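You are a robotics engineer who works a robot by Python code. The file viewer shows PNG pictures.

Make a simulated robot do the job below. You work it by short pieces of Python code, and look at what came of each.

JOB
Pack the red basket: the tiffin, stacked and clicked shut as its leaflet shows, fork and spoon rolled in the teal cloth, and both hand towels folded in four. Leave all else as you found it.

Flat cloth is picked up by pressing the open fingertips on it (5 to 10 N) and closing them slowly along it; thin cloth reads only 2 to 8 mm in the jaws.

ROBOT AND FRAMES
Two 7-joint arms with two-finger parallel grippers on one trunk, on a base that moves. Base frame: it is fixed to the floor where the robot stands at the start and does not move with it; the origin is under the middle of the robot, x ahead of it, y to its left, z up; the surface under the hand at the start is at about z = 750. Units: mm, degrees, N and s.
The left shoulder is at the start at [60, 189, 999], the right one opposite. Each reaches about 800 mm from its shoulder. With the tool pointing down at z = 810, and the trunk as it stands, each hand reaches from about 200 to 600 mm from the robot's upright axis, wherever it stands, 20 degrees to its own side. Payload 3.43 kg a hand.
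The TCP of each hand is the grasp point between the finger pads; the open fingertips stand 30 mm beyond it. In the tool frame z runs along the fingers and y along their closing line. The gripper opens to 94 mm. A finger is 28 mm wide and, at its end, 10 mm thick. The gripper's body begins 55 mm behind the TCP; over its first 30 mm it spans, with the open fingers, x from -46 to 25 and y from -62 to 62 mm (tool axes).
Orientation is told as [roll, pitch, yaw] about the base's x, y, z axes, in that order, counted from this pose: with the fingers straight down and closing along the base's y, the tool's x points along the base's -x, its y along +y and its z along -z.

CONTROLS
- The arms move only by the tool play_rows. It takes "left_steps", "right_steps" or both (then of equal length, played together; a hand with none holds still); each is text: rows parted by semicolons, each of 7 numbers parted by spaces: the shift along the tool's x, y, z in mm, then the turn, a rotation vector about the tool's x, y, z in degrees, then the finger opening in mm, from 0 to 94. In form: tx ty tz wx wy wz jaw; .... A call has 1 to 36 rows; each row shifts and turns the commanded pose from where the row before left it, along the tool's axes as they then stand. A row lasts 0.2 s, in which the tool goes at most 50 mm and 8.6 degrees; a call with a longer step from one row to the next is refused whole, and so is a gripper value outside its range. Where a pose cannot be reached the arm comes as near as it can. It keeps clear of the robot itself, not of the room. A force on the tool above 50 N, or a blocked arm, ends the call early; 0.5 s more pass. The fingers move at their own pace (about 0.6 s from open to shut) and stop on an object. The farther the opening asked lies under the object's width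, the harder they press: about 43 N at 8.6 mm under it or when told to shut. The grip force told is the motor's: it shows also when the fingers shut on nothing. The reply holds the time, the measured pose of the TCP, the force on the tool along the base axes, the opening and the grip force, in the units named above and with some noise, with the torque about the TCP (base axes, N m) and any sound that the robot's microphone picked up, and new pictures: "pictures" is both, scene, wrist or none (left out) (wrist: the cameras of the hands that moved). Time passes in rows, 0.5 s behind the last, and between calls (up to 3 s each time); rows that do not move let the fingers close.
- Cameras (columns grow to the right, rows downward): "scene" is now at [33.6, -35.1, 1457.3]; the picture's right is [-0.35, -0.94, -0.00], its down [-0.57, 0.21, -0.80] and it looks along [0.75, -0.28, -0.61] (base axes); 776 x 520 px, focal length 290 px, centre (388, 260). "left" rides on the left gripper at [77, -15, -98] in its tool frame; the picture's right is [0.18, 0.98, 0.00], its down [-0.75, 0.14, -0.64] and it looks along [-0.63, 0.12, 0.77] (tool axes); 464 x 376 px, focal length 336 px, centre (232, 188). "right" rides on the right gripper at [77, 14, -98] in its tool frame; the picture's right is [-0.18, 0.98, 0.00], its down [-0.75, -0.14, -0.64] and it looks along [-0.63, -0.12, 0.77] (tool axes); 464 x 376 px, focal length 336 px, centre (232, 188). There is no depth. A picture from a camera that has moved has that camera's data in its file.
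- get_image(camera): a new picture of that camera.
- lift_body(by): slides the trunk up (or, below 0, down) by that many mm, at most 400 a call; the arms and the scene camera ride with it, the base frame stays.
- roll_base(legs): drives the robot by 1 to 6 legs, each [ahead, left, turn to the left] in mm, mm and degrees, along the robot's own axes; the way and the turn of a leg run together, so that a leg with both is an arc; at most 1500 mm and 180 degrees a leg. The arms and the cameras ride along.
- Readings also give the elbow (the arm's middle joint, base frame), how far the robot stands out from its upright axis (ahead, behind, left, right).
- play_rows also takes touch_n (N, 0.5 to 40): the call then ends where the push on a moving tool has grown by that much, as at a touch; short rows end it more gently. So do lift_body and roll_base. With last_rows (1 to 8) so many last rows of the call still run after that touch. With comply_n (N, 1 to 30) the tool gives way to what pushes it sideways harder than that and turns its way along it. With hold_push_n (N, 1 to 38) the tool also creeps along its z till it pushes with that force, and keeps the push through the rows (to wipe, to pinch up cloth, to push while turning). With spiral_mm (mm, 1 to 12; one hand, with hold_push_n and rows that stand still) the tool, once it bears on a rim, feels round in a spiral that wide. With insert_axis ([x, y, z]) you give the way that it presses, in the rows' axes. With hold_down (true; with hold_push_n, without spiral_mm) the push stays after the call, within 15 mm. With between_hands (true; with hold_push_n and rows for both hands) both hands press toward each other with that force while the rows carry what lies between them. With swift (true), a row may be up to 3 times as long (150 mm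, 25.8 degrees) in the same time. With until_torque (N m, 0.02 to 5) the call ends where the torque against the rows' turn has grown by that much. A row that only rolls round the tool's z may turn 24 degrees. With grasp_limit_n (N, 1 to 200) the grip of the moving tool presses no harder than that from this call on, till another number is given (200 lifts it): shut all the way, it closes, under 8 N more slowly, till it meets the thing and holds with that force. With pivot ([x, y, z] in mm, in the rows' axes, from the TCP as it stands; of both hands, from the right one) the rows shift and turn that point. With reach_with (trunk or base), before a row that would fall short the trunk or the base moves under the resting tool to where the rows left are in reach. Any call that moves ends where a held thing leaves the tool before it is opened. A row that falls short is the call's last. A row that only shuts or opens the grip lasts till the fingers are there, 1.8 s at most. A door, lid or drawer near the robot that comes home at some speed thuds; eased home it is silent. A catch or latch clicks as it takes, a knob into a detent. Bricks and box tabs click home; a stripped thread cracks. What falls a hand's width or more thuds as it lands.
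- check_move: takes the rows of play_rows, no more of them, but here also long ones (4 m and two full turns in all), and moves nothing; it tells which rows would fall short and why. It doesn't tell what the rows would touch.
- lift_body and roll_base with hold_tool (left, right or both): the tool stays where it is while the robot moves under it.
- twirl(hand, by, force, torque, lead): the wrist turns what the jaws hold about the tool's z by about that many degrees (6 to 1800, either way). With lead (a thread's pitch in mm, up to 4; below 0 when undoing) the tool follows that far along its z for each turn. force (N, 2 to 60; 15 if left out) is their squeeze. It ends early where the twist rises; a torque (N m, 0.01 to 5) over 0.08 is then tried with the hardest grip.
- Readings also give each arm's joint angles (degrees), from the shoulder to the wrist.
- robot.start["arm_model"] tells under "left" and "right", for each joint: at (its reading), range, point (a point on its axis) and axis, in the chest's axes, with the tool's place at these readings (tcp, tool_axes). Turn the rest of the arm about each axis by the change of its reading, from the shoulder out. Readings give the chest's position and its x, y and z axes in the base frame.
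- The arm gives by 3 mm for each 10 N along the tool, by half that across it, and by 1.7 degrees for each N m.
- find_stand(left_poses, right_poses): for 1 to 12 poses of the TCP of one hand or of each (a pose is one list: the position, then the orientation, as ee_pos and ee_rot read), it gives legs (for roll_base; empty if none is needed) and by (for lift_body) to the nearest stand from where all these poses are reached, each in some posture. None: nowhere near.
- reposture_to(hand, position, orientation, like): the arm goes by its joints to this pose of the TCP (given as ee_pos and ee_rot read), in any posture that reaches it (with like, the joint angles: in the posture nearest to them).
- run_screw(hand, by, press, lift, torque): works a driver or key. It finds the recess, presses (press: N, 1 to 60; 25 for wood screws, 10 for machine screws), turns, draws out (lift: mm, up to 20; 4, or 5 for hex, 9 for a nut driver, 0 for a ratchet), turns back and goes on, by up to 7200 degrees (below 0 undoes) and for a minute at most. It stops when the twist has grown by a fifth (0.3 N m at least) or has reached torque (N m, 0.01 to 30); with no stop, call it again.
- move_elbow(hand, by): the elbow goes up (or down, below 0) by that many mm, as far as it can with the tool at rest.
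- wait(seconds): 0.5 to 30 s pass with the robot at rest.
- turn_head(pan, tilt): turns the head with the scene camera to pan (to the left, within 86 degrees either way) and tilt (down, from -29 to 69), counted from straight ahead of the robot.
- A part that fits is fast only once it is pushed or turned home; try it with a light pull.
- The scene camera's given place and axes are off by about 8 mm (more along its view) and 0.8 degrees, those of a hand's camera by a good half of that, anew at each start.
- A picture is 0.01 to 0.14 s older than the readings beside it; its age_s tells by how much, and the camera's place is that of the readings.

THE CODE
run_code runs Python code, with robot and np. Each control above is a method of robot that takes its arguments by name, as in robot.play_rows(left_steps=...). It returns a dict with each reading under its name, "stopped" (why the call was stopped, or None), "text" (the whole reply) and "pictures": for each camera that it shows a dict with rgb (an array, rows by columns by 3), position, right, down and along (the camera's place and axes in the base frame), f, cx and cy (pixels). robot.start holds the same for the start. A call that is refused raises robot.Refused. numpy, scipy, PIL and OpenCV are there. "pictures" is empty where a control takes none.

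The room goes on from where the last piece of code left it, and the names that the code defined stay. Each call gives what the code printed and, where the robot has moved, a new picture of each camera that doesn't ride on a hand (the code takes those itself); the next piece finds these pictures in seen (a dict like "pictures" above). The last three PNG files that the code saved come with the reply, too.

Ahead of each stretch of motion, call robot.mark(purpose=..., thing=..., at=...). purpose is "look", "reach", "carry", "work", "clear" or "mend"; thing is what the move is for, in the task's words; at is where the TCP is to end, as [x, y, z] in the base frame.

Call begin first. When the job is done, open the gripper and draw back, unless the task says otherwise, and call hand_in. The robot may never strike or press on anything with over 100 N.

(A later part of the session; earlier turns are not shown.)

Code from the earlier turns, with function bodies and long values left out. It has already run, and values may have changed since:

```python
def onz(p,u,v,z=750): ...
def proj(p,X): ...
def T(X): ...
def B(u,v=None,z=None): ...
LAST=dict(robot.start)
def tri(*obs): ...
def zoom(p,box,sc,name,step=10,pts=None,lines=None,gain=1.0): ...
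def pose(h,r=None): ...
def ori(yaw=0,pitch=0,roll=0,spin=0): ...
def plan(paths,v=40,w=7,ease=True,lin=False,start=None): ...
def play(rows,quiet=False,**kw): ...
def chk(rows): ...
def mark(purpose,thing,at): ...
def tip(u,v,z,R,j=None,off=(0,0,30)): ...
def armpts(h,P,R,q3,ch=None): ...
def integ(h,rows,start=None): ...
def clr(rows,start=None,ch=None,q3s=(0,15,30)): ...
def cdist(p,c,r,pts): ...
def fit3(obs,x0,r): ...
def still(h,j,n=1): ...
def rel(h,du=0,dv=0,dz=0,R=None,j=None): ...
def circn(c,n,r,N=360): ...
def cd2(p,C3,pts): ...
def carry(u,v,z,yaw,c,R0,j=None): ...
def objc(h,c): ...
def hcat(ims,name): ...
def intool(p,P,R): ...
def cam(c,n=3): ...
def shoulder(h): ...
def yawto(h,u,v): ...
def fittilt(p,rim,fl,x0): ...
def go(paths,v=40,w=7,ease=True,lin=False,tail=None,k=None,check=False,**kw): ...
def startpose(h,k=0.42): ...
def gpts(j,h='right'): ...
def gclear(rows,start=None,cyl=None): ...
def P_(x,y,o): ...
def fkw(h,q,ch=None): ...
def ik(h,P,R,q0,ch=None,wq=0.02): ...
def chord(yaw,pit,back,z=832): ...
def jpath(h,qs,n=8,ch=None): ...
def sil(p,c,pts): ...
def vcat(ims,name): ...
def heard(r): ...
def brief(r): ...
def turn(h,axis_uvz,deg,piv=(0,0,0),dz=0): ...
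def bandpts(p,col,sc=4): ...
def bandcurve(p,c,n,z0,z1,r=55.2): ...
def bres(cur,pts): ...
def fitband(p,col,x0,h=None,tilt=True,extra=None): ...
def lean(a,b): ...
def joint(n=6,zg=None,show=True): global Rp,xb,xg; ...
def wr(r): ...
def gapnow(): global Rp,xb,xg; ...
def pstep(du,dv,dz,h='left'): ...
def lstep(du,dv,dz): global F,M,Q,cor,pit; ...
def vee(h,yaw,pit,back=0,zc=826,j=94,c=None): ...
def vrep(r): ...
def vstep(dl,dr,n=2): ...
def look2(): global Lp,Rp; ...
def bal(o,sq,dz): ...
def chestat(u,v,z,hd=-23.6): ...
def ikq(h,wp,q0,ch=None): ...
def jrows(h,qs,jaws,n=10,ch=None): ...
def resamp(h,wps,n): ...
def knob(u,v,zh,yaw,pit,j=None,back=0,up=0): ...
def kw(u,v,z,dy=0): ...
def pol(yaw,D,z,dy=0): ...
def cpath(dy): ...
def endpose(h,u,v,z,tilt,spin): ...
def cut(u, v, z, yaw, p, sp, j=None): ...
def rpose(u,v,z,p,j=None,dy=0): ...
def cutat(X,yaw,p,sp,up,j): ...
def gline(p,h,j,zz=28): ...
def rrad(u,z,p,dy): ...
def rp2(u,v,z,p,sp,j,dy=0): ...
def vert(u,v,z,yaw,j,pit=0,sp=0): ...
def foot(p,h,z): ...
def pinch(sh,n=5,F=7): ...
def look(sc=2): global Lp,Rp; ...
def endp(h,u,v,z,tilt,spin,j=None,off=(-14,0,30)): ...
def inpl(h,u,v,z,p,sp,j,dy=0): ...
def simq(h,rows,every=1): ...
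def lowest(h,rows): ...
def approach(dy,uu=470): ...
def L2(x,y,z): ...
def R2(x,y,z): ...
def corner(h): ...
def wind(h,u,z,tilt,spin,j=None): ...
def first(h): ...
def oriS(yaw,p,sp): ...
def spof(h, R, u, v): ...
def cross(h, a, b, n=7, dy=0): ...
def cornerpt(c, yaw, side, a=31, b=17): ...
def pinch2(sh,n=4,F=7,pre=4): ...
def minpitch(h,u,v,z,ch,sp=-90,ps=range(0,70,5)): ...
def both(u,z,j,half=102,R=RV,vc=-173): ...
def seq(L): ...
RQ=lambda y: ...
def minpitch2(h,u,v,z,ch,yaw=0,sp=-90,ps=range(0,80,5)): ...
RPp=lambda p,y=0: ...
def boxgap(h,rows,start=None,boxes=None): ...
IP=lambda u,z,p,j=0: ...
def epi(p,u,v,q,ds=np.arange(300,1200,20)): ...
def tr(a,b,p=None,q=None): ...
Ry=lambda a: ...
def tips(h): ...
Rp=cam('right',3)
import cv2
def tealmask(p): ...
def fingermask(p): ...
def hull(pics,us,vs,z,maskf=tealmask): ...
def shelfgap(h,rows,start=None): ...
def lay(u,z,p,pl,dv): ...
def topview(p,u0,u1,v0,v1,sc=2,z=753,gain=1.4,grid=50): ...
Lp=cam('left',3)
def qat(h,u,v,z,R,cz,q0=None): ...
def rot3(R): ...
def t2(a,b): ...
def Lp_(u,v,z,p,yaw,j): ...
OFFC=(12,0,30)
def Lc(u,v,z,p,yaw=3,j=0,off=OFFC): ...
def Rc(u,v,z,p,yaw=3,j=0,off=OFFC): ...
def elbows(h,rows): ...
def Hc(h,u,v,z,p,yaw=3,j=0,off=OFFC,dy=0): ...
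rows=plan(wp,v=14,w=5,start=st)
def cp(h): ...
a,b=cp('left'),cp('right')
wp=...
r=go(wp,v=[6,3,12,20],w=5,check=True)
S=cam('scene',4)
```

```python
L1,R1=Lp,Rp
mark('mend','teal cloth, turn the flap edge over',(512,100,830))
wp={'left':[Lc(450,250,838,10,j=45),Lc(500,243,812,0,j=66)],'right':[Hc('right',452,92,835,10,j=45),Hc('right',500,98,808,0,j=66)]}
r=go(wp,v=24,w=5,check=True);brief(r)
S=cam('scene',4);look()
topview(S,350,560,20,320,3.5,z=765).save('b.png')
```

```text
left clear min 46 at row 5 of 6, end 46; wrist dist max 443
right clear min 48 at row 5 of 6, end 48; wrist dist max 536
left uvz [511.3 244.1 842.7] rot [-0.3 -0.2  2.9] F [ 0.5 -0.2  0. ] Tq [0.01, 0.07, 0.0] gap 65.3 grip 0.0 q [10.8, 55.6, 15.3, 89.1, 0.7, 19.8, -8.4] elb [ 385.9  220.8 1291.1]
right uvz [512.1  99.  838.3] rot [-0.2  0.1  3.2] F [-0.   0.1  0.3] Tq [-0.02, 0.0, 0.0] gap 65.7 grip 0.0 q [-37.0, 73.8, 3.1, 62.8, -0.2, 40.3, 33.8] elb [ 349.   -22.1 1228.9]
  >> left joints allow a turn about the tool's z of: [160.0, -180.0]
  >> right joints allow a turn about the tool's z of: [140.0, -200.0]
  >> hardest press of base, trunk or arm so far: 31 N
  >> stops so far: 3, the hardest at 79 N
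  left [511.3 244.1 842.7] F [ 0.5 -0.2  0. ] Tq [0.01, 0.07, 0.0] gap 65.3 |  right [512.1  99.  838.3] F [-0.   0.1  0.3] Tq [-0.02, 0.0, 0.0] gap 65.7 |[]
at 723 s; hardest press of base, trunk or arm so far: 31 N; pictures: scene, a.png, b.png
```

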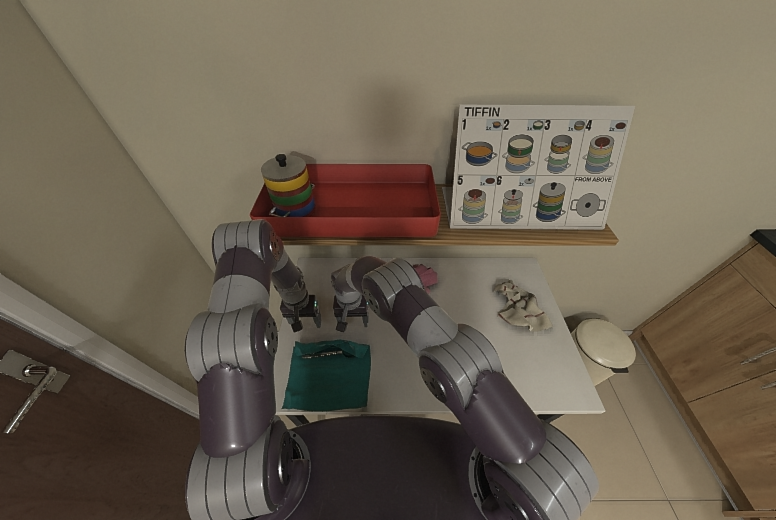

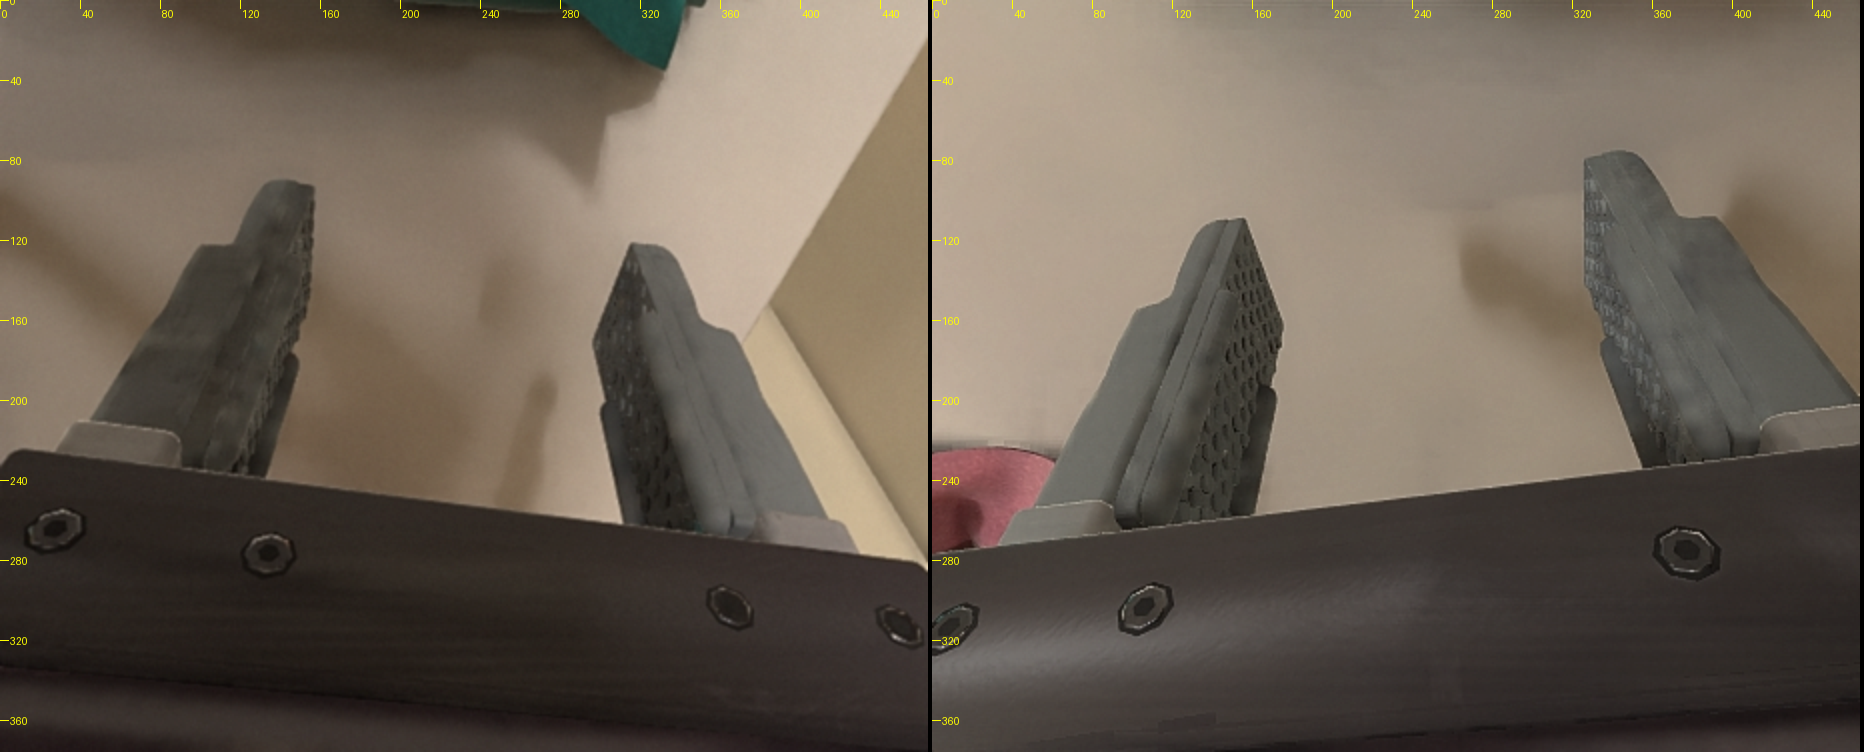

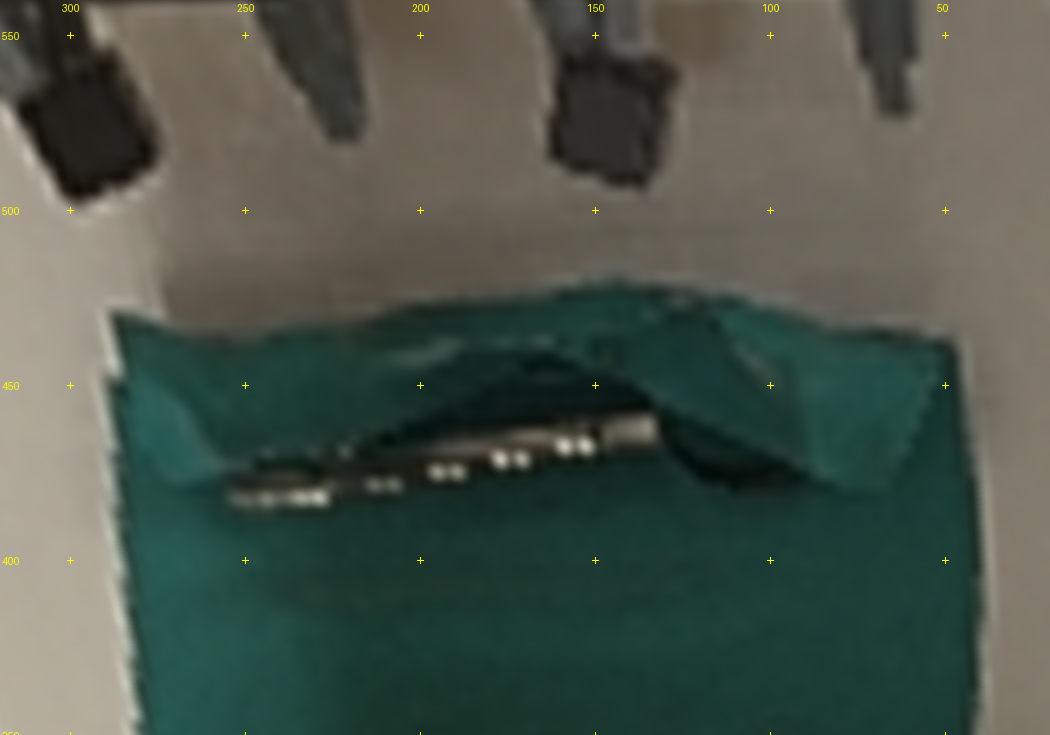

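```python
def tt(*o):
    X,e=tri(*o);print(T(X),e);return T(X)
tt((L1,250,117),(Lp,333,35))
tt((L1,264,92),(Lp,352,5))
def Sp(u,v,z=765): return (S,*proj(S,B(u,v,z)))
print('corner w scene');tt((L1,250,117),Sp(471,288))
print('front left');tt((L1,251,48),Sp(422,268))
print('front right');tt((R1,176,49),Sp(420,70))
# far silhouette: scene against the first hand views
for nm,p,pxs in (('L',L1,[(210,99),(150,95),(90,103),(30,102)]),('R',R1,[(163,113),(205,112),(260,121),(320,112),(370,90),(420,58)])):
    m=tealmask(S)
    for px in pxs:
        o=[]
        for z in np.arange(756,800,1.):
            X=onz(p,*px,z);q=proj(S,X);val=cv2.getRectSubPix(m.astype(np.float32),(1,1),(float(q[0]),float(q[1])))[0,0]
            if val>0.5: o=T(X);break
        print(nm,px,o)
hcat([zoom(L1,(0,0,300,140),3,None,step=20,gain=2),zoom(R1,(140,0,464,140),3,None,step=20,gain=2)],'a.png')
```

```text
[468. 280. 784.] [1.1, 1.1]
[456.9 287.1 770.5] [0.9, 0.9]
corner w scene
[456.7 277.4 795.1] [0.1, 0.1]
front left
[414.  263.6 786.1] [2.4, 2.4]
front right
[415.   68.2 776.3] [0.7, 0.7]
L (210, 99) [447.4 250.3 795. ]
L (150, 95) [451.3 216.4 796. ]
L (90, 103) []
L (30, 102) []
R (163, 113) [462.3  49.5 764. ]
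R (205, 112) [461.9  75.4 774. ]
R (260, 121) [460.3 104.6 796. ]
R (320, 112) []
R (370, 90) [457.7 173.7 798. ]
R (420, 58) [457.9 216.9 782. ]
at 723 s; hardest press of base, trunk or arm so far: 31 N; pictures: a.png
```

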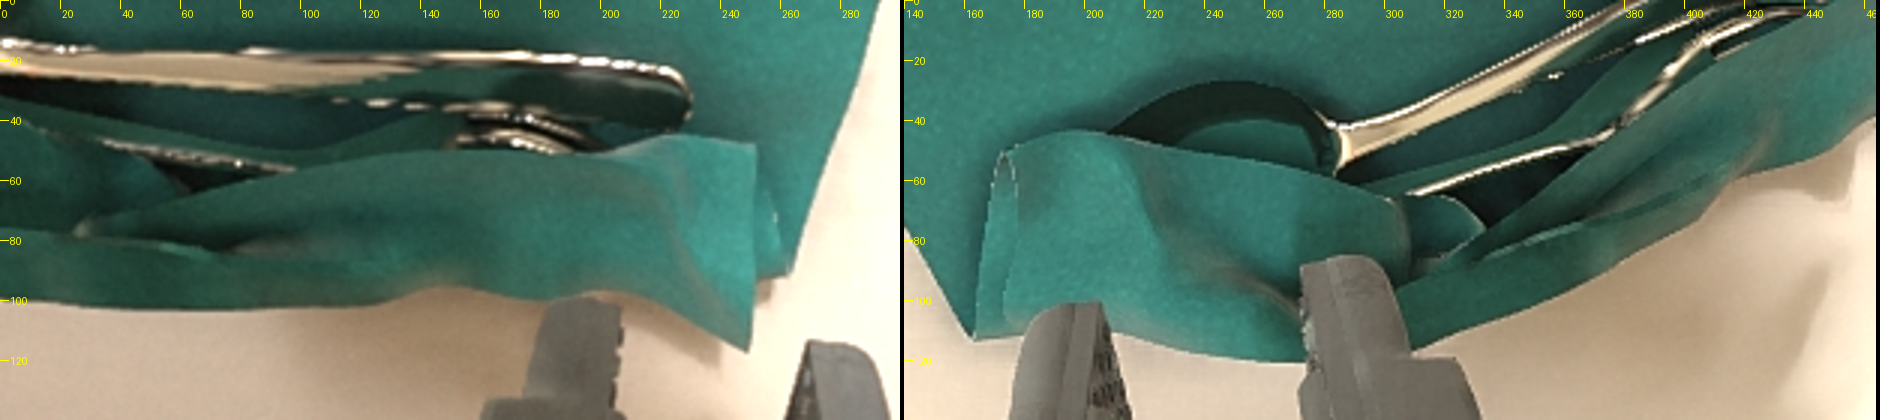

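```python
wp={'left':[Lc(494,243,790,0,j=52),Lc(482,243,778,0,j=52),Lc(440,241,779,0,j=52),Lc(400,239,777,2,j=52),Lc(375,238,772,3,j=52)],
    'right':[Hc('right',494,104,787,0,j=52),Hc('right',484,105,774,0,j=52),Hc('right',444,103,775,0,j=52),Hc('right',404,101,773,2,j=52),Hc('right',379,100,769,3,j=52)]}
r=go(wp,v=13,w=5,check=True);brief(r)
S=cam('scene',4);look()
topview(S,250,560,20,320,3,z=765).save('b.png')
```

```text
left clear min 50 at row 0 of 13, end 141; wrist dist max 442
right clear min 51 at row 0 of 13, end 179; wrist dist max 538
left uvz [386.3 238.  802.4] rot [ 0.7 -2.6  3. ] F [ 0.5 -0.2  0. ] Tq [0.01, 0.07, 0.01] gap 51.5 grip 0.1 q [13.7, 42.8, 41.4, 99.8, 2.1, -6.8, -12.7] elb [ 359.7  230.4 1281. ]
right uvz [390.5  99.8 799. ] rot [ 2.2 -2.2  3. ] F [-0.1  0.1  0.1] Tq [-0.01, -0.02, 0.0] gap 51.5 grip 0.0 q [-46.8, 62.0, 16.8, 84.4, 0.2, 13.5, 43.4] elb [ 305.     9.1 1254.2]
  >> left joints allow a turn about the tool's z of: [160.0, -340.0]
  >> right joints allow a turn about the tool's z of: [130.0, -210.0]
  >> hardest press of base, trunk or arm so far: 31 N
  >> stops so far: 3, the hardest at 79 N
  left [386.3 238.  802.4] F [ 0.5 -0.2  0. ] Tq [0.01, 0.07, 0.01] gap 51.5 |  right [390.5  99.8 799. ] F [-0.1  0.1  0.1] Tq [-0.01, -0.02, 0.0] gap 51.5 |[]
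at 726 s; hardest press of base, trunk or arm so far: 31 N; pictures: scene, a.png, b.png
```

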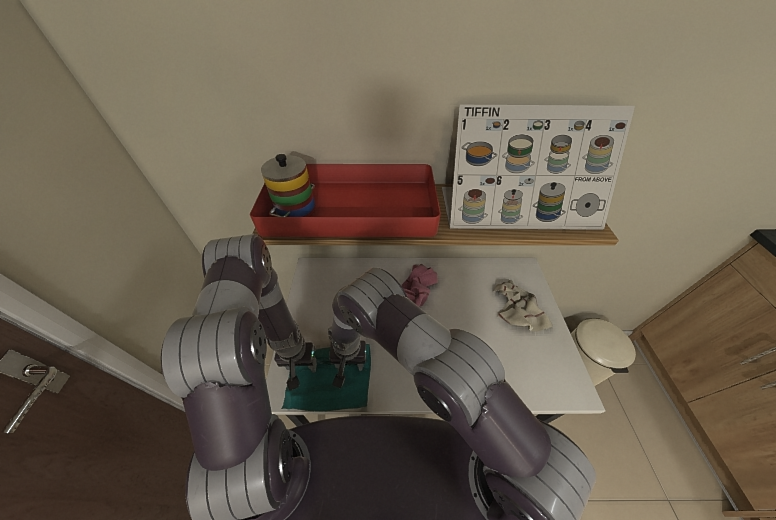

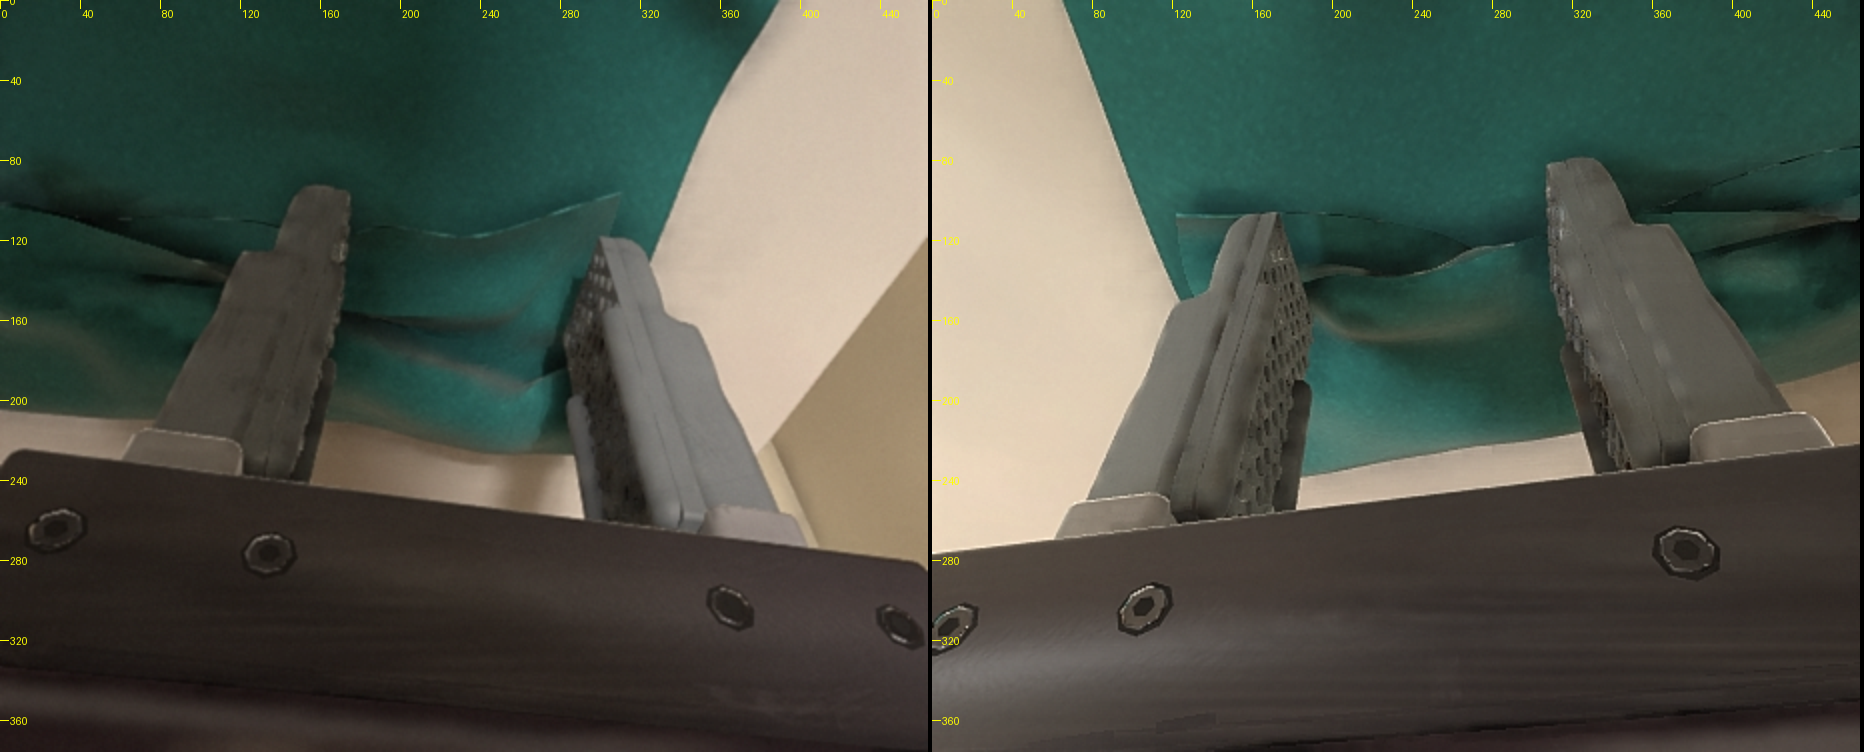

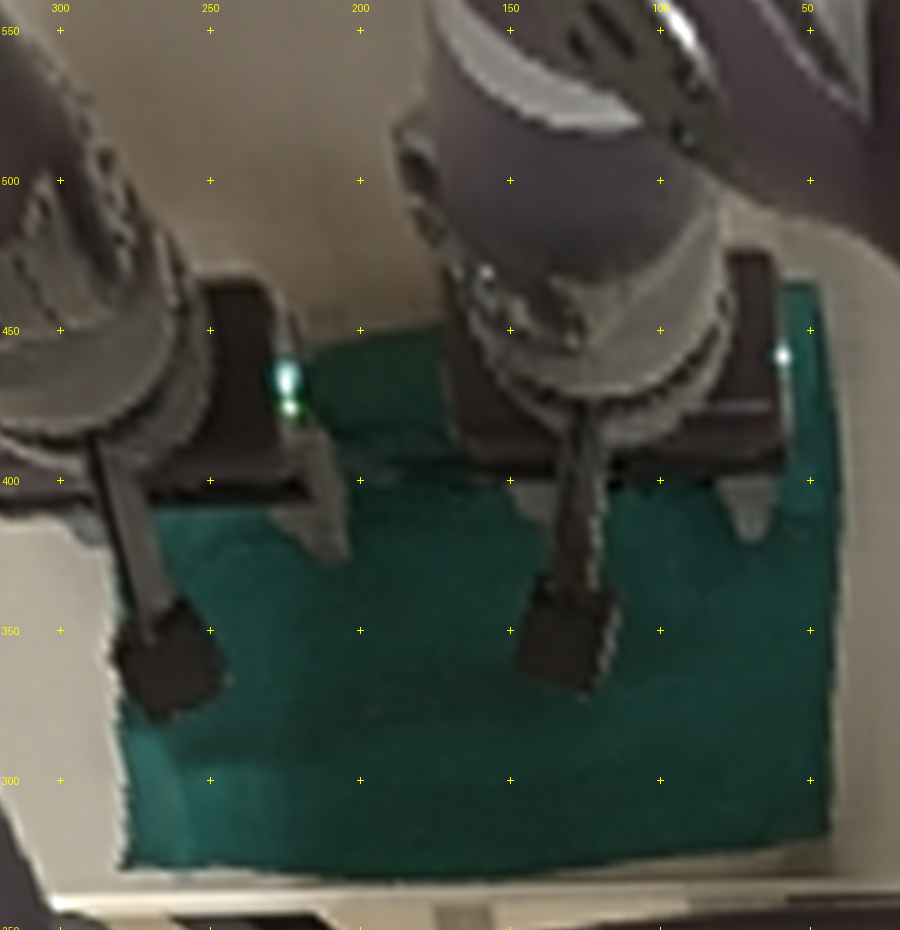

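```python
mark('reach','teal cloth, near corners',(290,70,785))
wp={'left':[Lc(362,240,792,2,j=40),Lc(310,250,812,0,j=26),Lc(272,255,805,0,j=24)],'right':[Hc('right',366,97,789,2,j=40),Hc('right',316,76,809,0,j=26),Hc('right',282,66,802,0,j=24)]}
rows=plan(wp,v=24,w=5);chk(rows);elbows('right',rows['right']);elbows('left',rows['left'])
r=play(rows)
S=cam('scene',4);look()
topview(S,250,560,20,320,3,z=760).save('b.png')
```

```text
7 rows: every row is in reach
right elbow,wrist [[303, 11, 1263, 379, 92, 1013], [280, 11, 1301, 337, 79, 1043], [261, 20, 1304, 294, 67, 1037]] [261, 20, 1304, 294, 67, 1037]
left elbow,wrist [[358, 233, 1289, 373, 236, 1017], [335, 250, 1319, 331, 248, 1046], [322, 274, 1309, 284, 256, 1040]] [322, 274, 1309, 284, 256, 1040]
left uvz [283.2 254.9 834.7] rot [ 0.2 -0.5  3. ] F [ 0.6 -0.1  0.2] Tq [-0.0, 0.08, 0.01] gap 25.4 grip 0.0 q [25.4, 31.3, 49.3, 115.9, 0.3, -17.1, -22.5] elb [ 319.3  270.6 1310.1]
right uvz [293.3  67.2 832.6] rot [-0.1  0.1  3. ] F [-0.2  0.1 -0.1] Tq [-0.03, -0.01, 0.0] gap 25.7 grip 0.1 q [-54.9, 48.0, 24.1, 102.7, 0.8, 5.3, 51.0] elb [ 258.5   17.9 1304.8]
  >> left joints allow a turn about the tool's z of: [150.0, -190.0]
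  >> right joints allow a turn about the tool's z of: [120.0, -220.0]
  >> hardest press of base, trunk or arm so far: 31 N
  >> stops so far: 3, the hardest at 79 N
at 728 s; hardest press of base, trunk or arm so far: 31 N; pictures: scene, a.png, b.png
```

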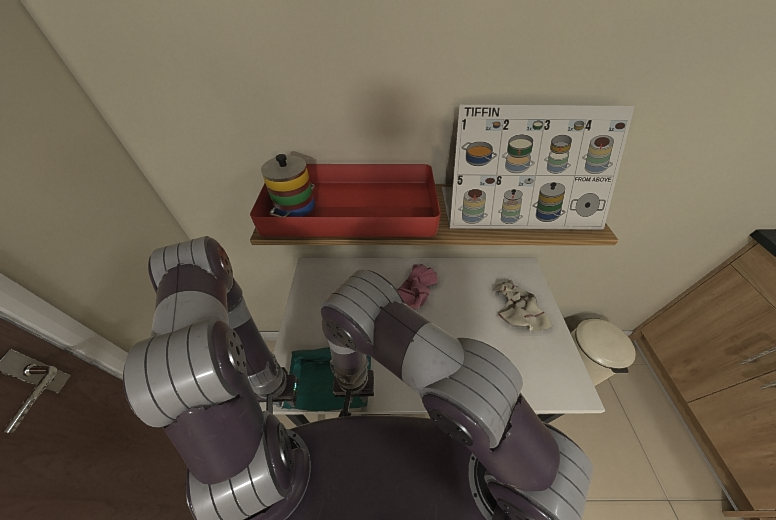

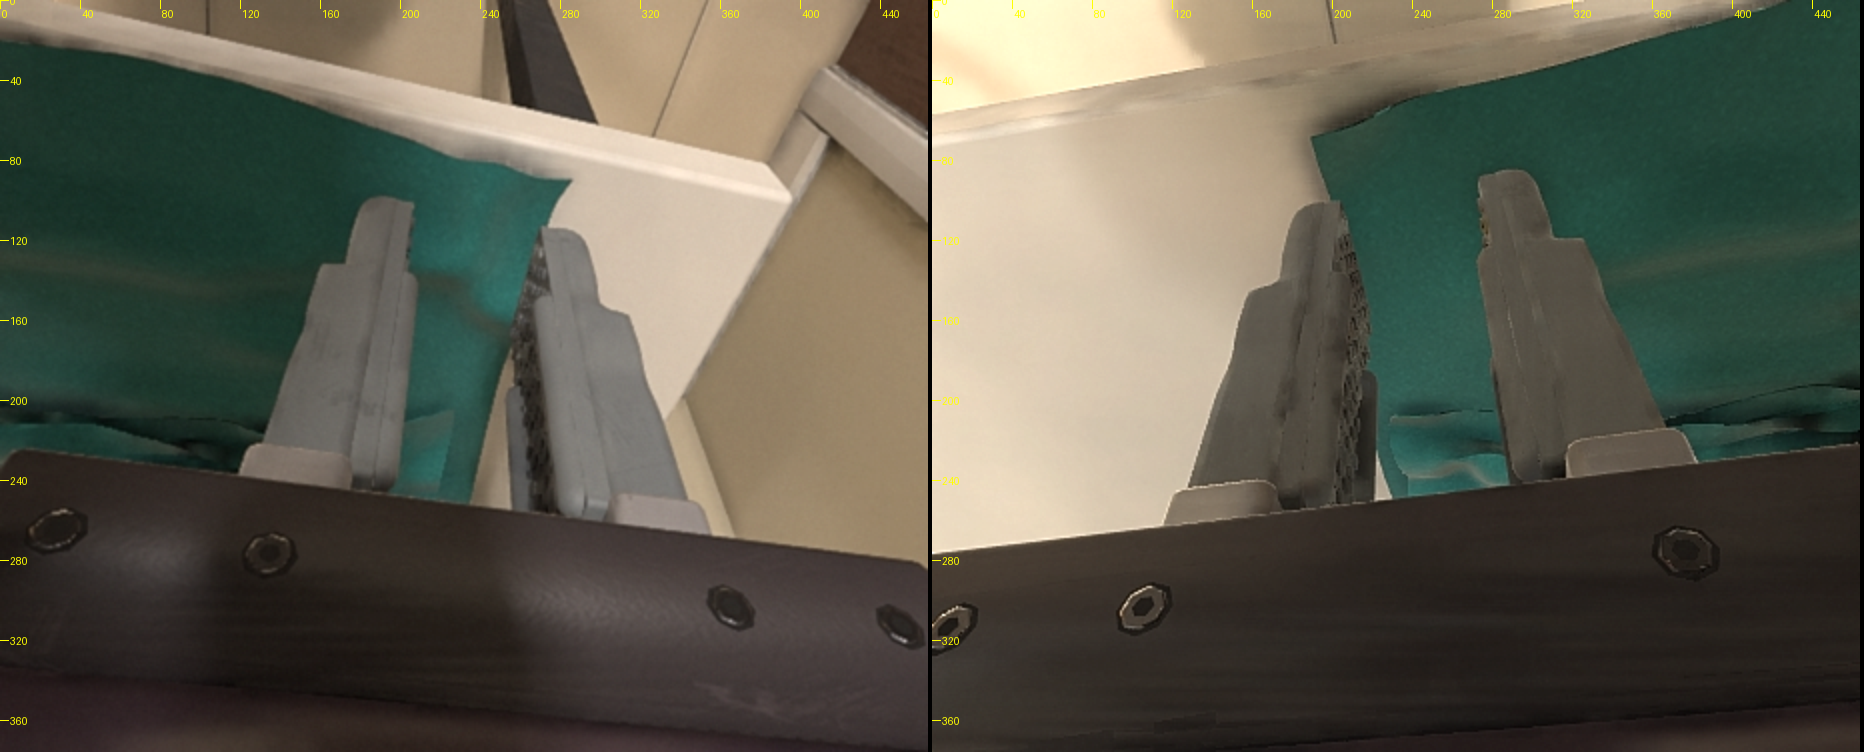

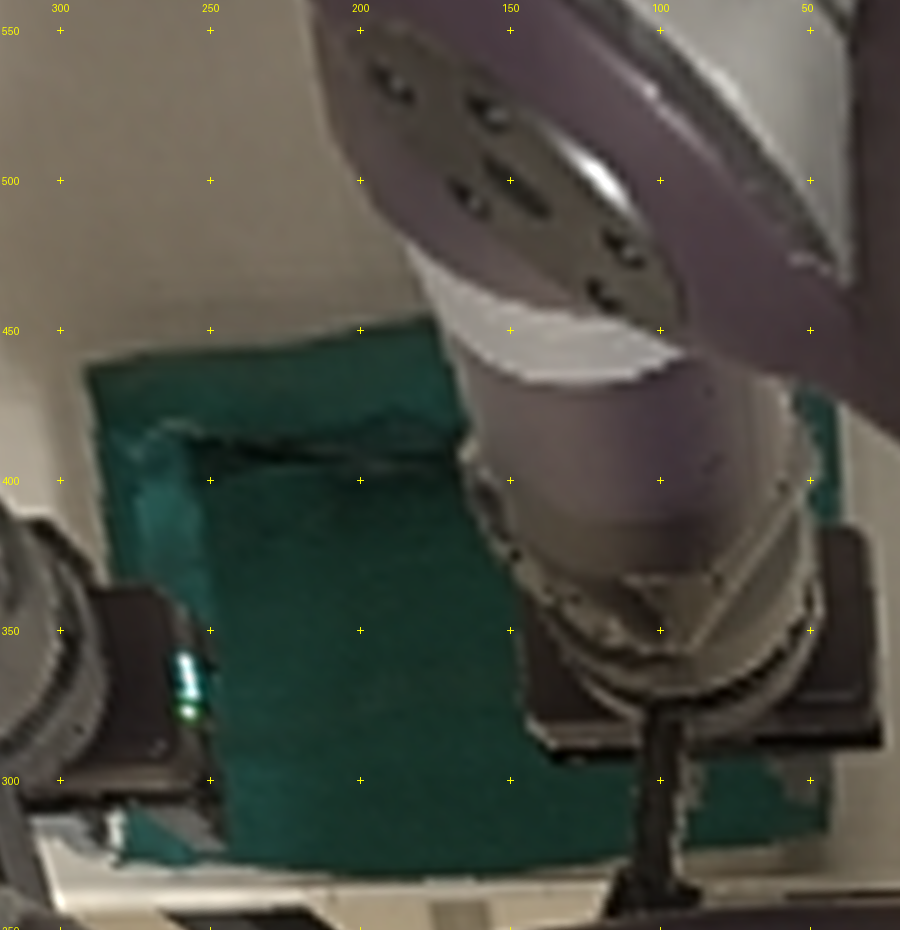

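```python
for nm,px,z in [('corner',(287,90),760),('edge',(250,82),760),('edge',(215,76),758),('edge',(160,57),757),('table edge',(270,72),755),('table edge',(394,98),755),('side',(262,150),757),('flap corner',(226,204),762),('flap edge',(100,206),760)]: print('L',nm,T(onz(Lp,*px,z)))
for nm,px,z in [('corner',(189,68),757),('edge',(240,48),755),('edge',(300,38),755),('table edge',(200,36),752),('table edge',(20,70),752),('side',(222,225),754),('flap corner',(229,207),760),('flap edge',(440,190),757)]: print('R',nm,T(onz(Rp,*px,z)))
```

```text
L corner [275.3 283.1 760. ]
L edge [275.8 262.5 760. ]
L edge [277.8 243.9 758. ]
L edge [275.2 214.3 757. ]
L table edge [269.9 272.2 755. ]
L table edge [267.4 344.7 755. ]
L side [317.7 282.2 757. ]
L flap corner [363.8 269.9 762. ]
L flap edge [389.  183.9 760. ]
R corner [283.4  41.4 757. ]
R edge [277.6  68.1 755. ]
R edge [276.7  97.3 755. ]
R table edge [270.4  49.2 752. ]
R table edge [274.7 -47.4 752. ]
R side [401.7  40.3 754. ]
R flap corner [378.7  48.8 760. ]
R flap edge [384.  188.3 757. ]
at 728 s; hardest press of base, trunk or arm so far: 31 N; pictures: none, as the robot has not moved
```

```python
wp={'left':[Lp_(279,260,780,0,1,24),Lp_(279,260,761,0,1,24)],'right':[tip(283,65,778,ori(1,0),24),tip(281,64,758,ori(1,0),24)]}
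r=go(wp,v=16,w=4,check=True,quiet=True)
r=pinch2({'left':(0,-1),'right':(0,1)},n=2,pre=3,F=7);brief(r)
print(tips('left'),tips('right'),LAST['right_elbow'])
look()
```

```text
left clear min 179 at row 3 of 4, end 179; wrist dist max 274
right clear min 263 at row 0 of 4, end 264; wrist dist max 379
  left [278.  250.8 783.7] F [-0.3  1.4  8.8] Tq [-0.0, 0.08, 0.01] gap 1.7 |  right [280.9  74.4 782.8] F [-0.4 -1.7  6.9] Tq [-0.04, -0.02, 0.0] gap 0.0 |[] 
[277.8 250.7 753.7] [280.9  74.3 752.8] [251.0, -68.9, 1256.9]
at 734 s; hardest press of base, trunk or arm so far: 31 N; pictures: scene, a.png
```

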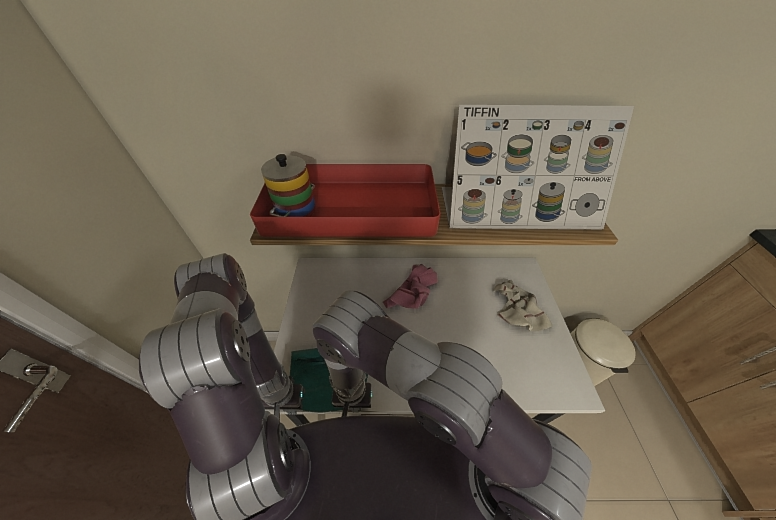

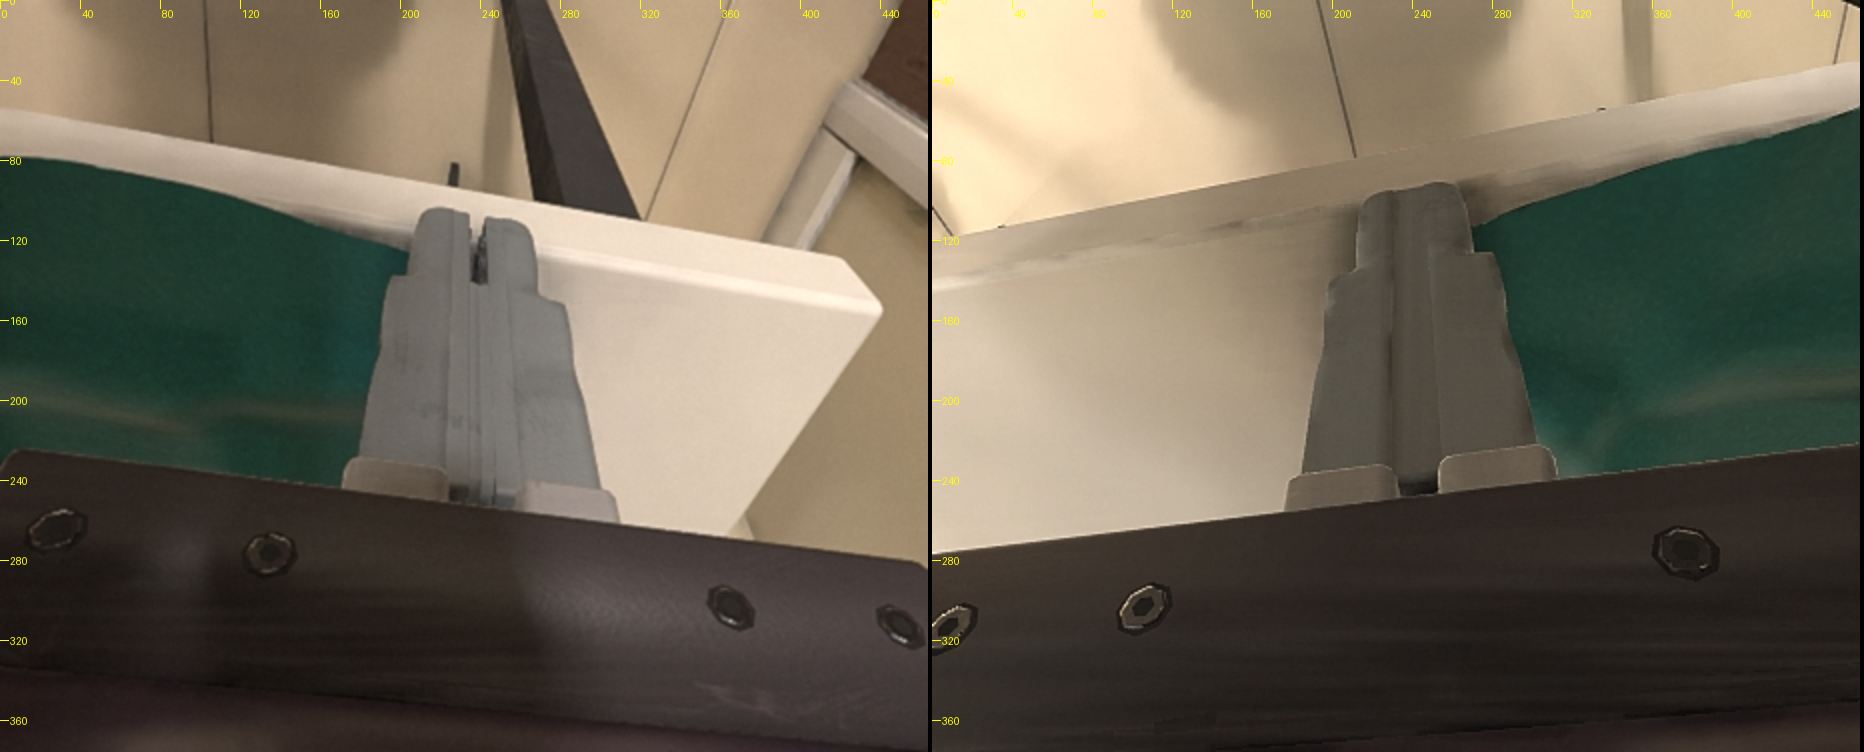

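```python
mark('mend','teal cloth, near right corner',(292,66,800))
r=go({'right':[tip(282,74,764,ori(1,0),0),tip(288,66,778,ori(1,0),34)]},v=12,k=1)
Rp=cam('right',3);S=cam('scene',3)
hcat([zoom(Rp,(0,0,464,280),2.2,None,step=20,gain=1.5),topview(S,250,500,0,320,2.5,z=755)],'a.png')
```

```text
right uvz [287.6  65.8 805.5] rot [ 0.3 -0.1  0.8] F [-0.4  0.1  0. ] Tq [-0.01, -0.05, -0.01] gap 34.0 grip 0.0 q [-55.6, 51.7, 26.3, 99.5, 3.5, 2.1, 51.0] elb [ 260.5   25.4 1280.1]
  >> right joints allow a turn about the tool's z of: [280.0, -360.0]
  >> hardest press of base, trunk or arm so far: 31 N
  >> stops so far: 3, the hardest at 79 N
at 735 s; hardest press of base, trunk or arm so far: 31 N; pictures: scene, a.png
```

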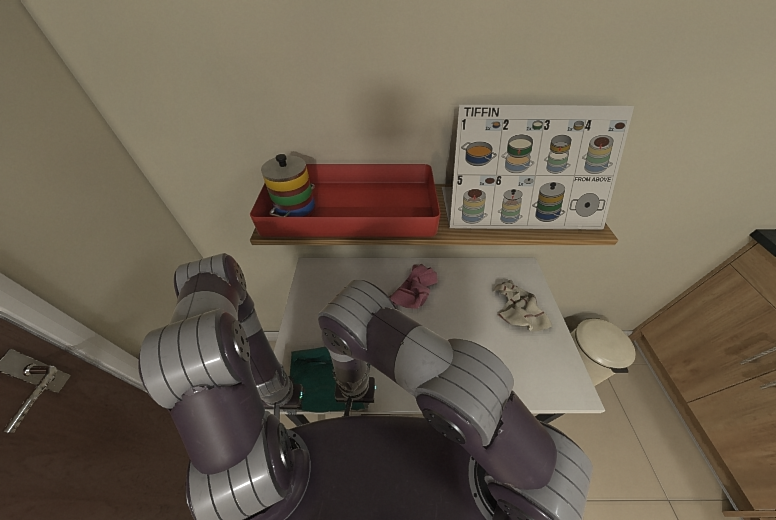

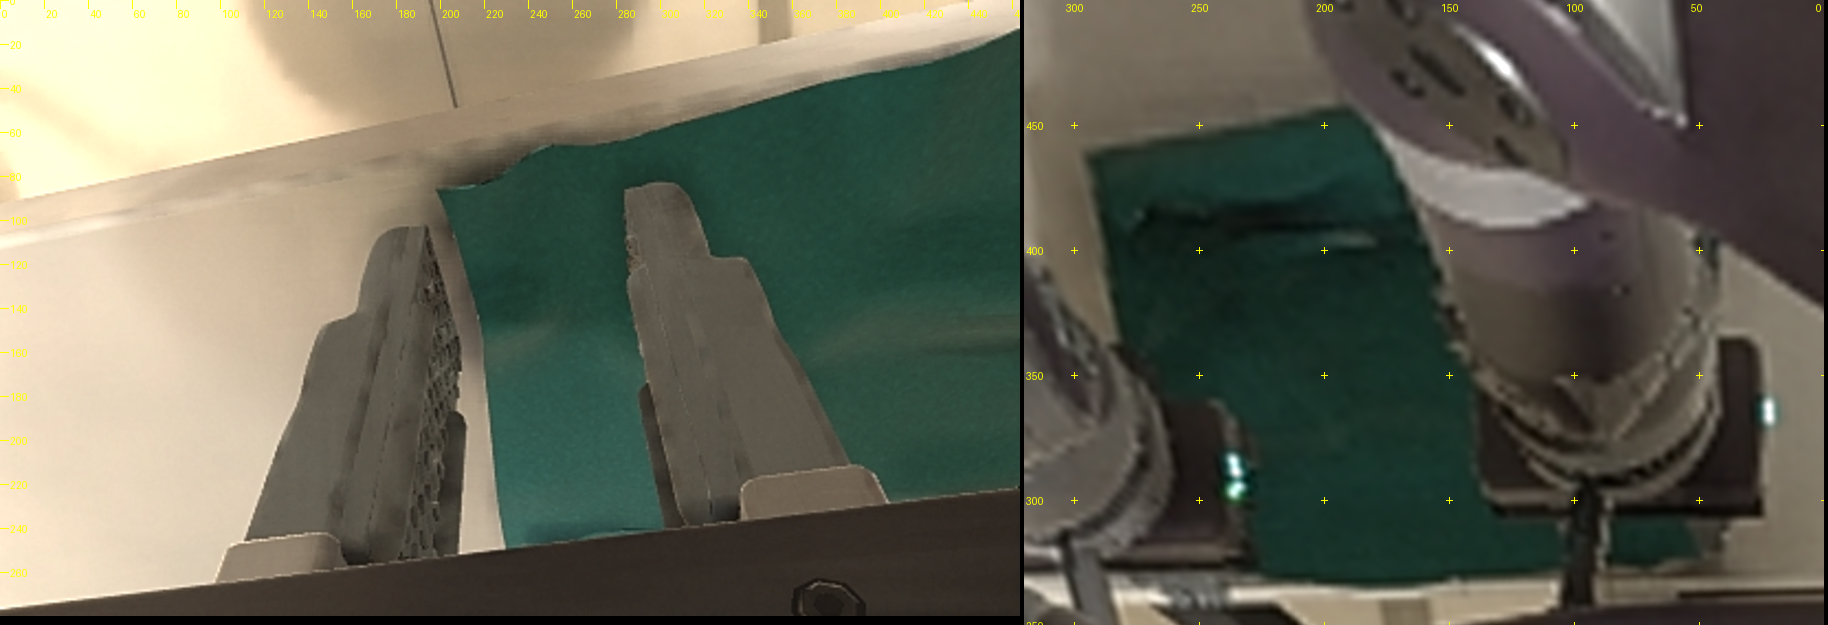

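```python
c=T(onz(Rp,198,85,757));e=T(onz(Rp,270,65,755));print(c,e)
u0=e[0]+9;v0=c[1]+26
r=go({'right':[tip(u0,v0,757,ori(1,0),30)]},v=12,quiet=True)
r=pinch2({'right':(0,1)},n=3,pre=3,F=7);brief(r)
print(tips('right'))
Rp=cam('right',3);zoom(Rp,(0,0,464,280),2.2,'a.png',step=20,gain=1.5)
```

```text
[274.8  48.  757. ] [272.2  80.  755. ]
  left [278.1 250.5 783.9] F [ 0.2 -0.4  7. ] Tq [-0.05, 0.08, 0.0] gap 1.7 |  right [282.   86.6 782.4] F [-0.6 -1.3  6.6] Tq [-0.02, 0.01, -0.01] gap 1.7 |[] 
[281.9  86.5 752.4]
at 740 s; hardest press of base, trunk or arm so far: 31 N; pictures: scene, a.png
```

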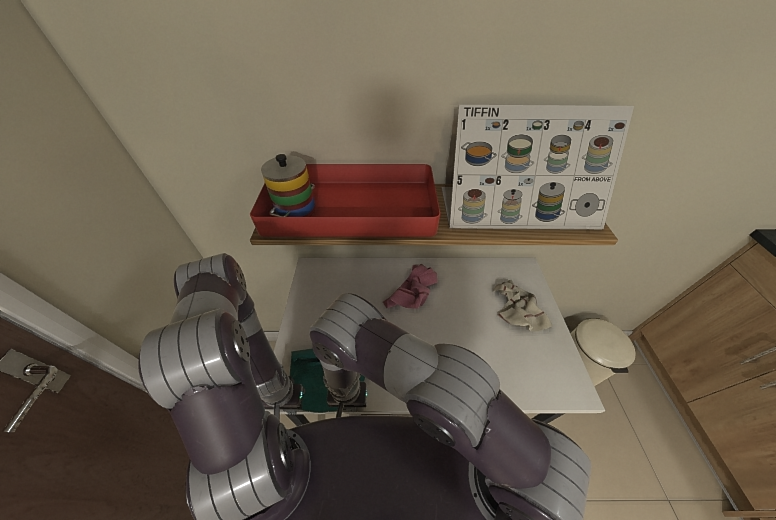

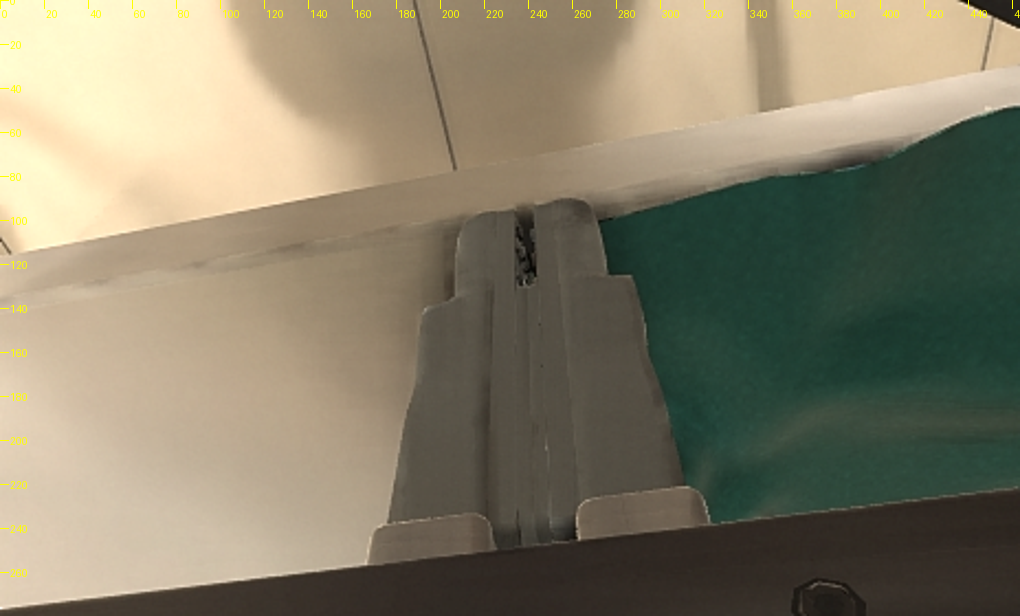

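```python
OFFF=(-12,0,30)
arc=[(0.03,18,0),(0.15,52,0),(0.36,78,-2),(0.58,78,-5),(0.80,60,-7),(0.97,36,-8)]
wp={'left':[Hc('left',290+f*187,250.6+f*9,755+z,p,yaw=1+4*f,off=OFFF) for f,z,p in arc],'right':[Hc('right',294+f*206,86.5+f*11,753+z,p,yaw=1+4*f,off=OFFF) for f,z,p in arc]}
st={h:startpose(h) for h in wp}
rows=plan(wp,v=18,w=5,start=st);chk(rows);clr(rows,start=st);simq('right',rows['right'],3);simq('left',rows['left'],3)
```

```text
16 rows: every row is in reach
left clear min 71 at row 15 of 16, end 71; wrist dist max 435
right clear min 61 at row 15 of 16, end 61; wrist dist max 548
right [[1, 5, 55], [0, 10, 52], [0, 20, 47], [0, 32, 41], [0, 42, 36], [0, 50, 33]] [-39, 79, 3, 57, 0, 50, 33]
left [[0, -20, -24], [0, -13, -21], [5, -1, -22], [-1, 12, -13], [0, 20, -10], [0, 26, -9]] [14, 54, 26, 83, 0, 26, -9]
at 740 s; hardest press of base, trunk or arm so far: 31 N; pictures: scene
```

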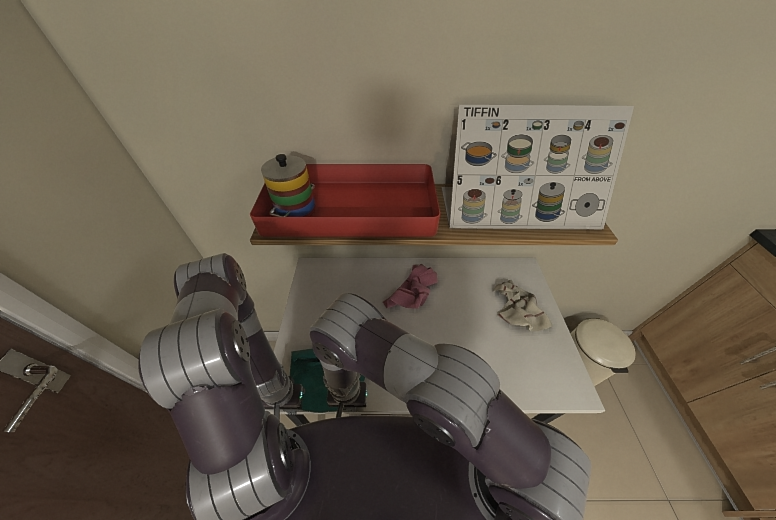

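```python
mark('work','teal cloth, second turn',(490,97,820))
r=play(rows);brief(r)
S=cam('scene',4);look()
topview(S,300,600,0,320,3,z=765).save('b.png')
```

```text
left uvz [463.5 258.7 820.1] rot [-1.5  7.8  4.3] F [0.3 0.1 0.2] Tq [-0.04, 0.05, -0.02] gap 1.7 grip 43.3 q [14.2, 52.6, 27.3, 82.7, 0.2, 25.2, -9.8] elb [ 377.6  237.  1273. ]
right uvz [484.5  98.9 821.6] rot [-4.2  6.3  4.6] F [-0.3  0.1  0.1] Tq [-0.0, -0.02, -0.01] gap 1.7 grip 42.8 q [-38.8, 77.1, 4.3, 57.6, 0.0, 48.5, 33.9] elb [ 345.1  -12.9 1207. ]
  >> left joints allow a turn about the tool's z of: [160.0, -180.0]
  >> right joints allow a turn about the tool's z of: [140.0, -200.0]
  >> hardest press of base, trunk or arm so far: 31 N
  >> stops so far: 3, the hardest at 79 N
  left [463.5 258.7 820.1] F [0.3 0.1 0.2] Tq [-0.04, 0.05, -0.02] gap 1.7 |  right [484.5  98.9 821.6] F [-0.3  0.1  0.1] Tq [-0.0, -0.02, -0.01] gap 1.7 |[]
at 744 s; hardest press of base, trunk or arm so far: 31 N; pictures: scene, a.png, b.png
```

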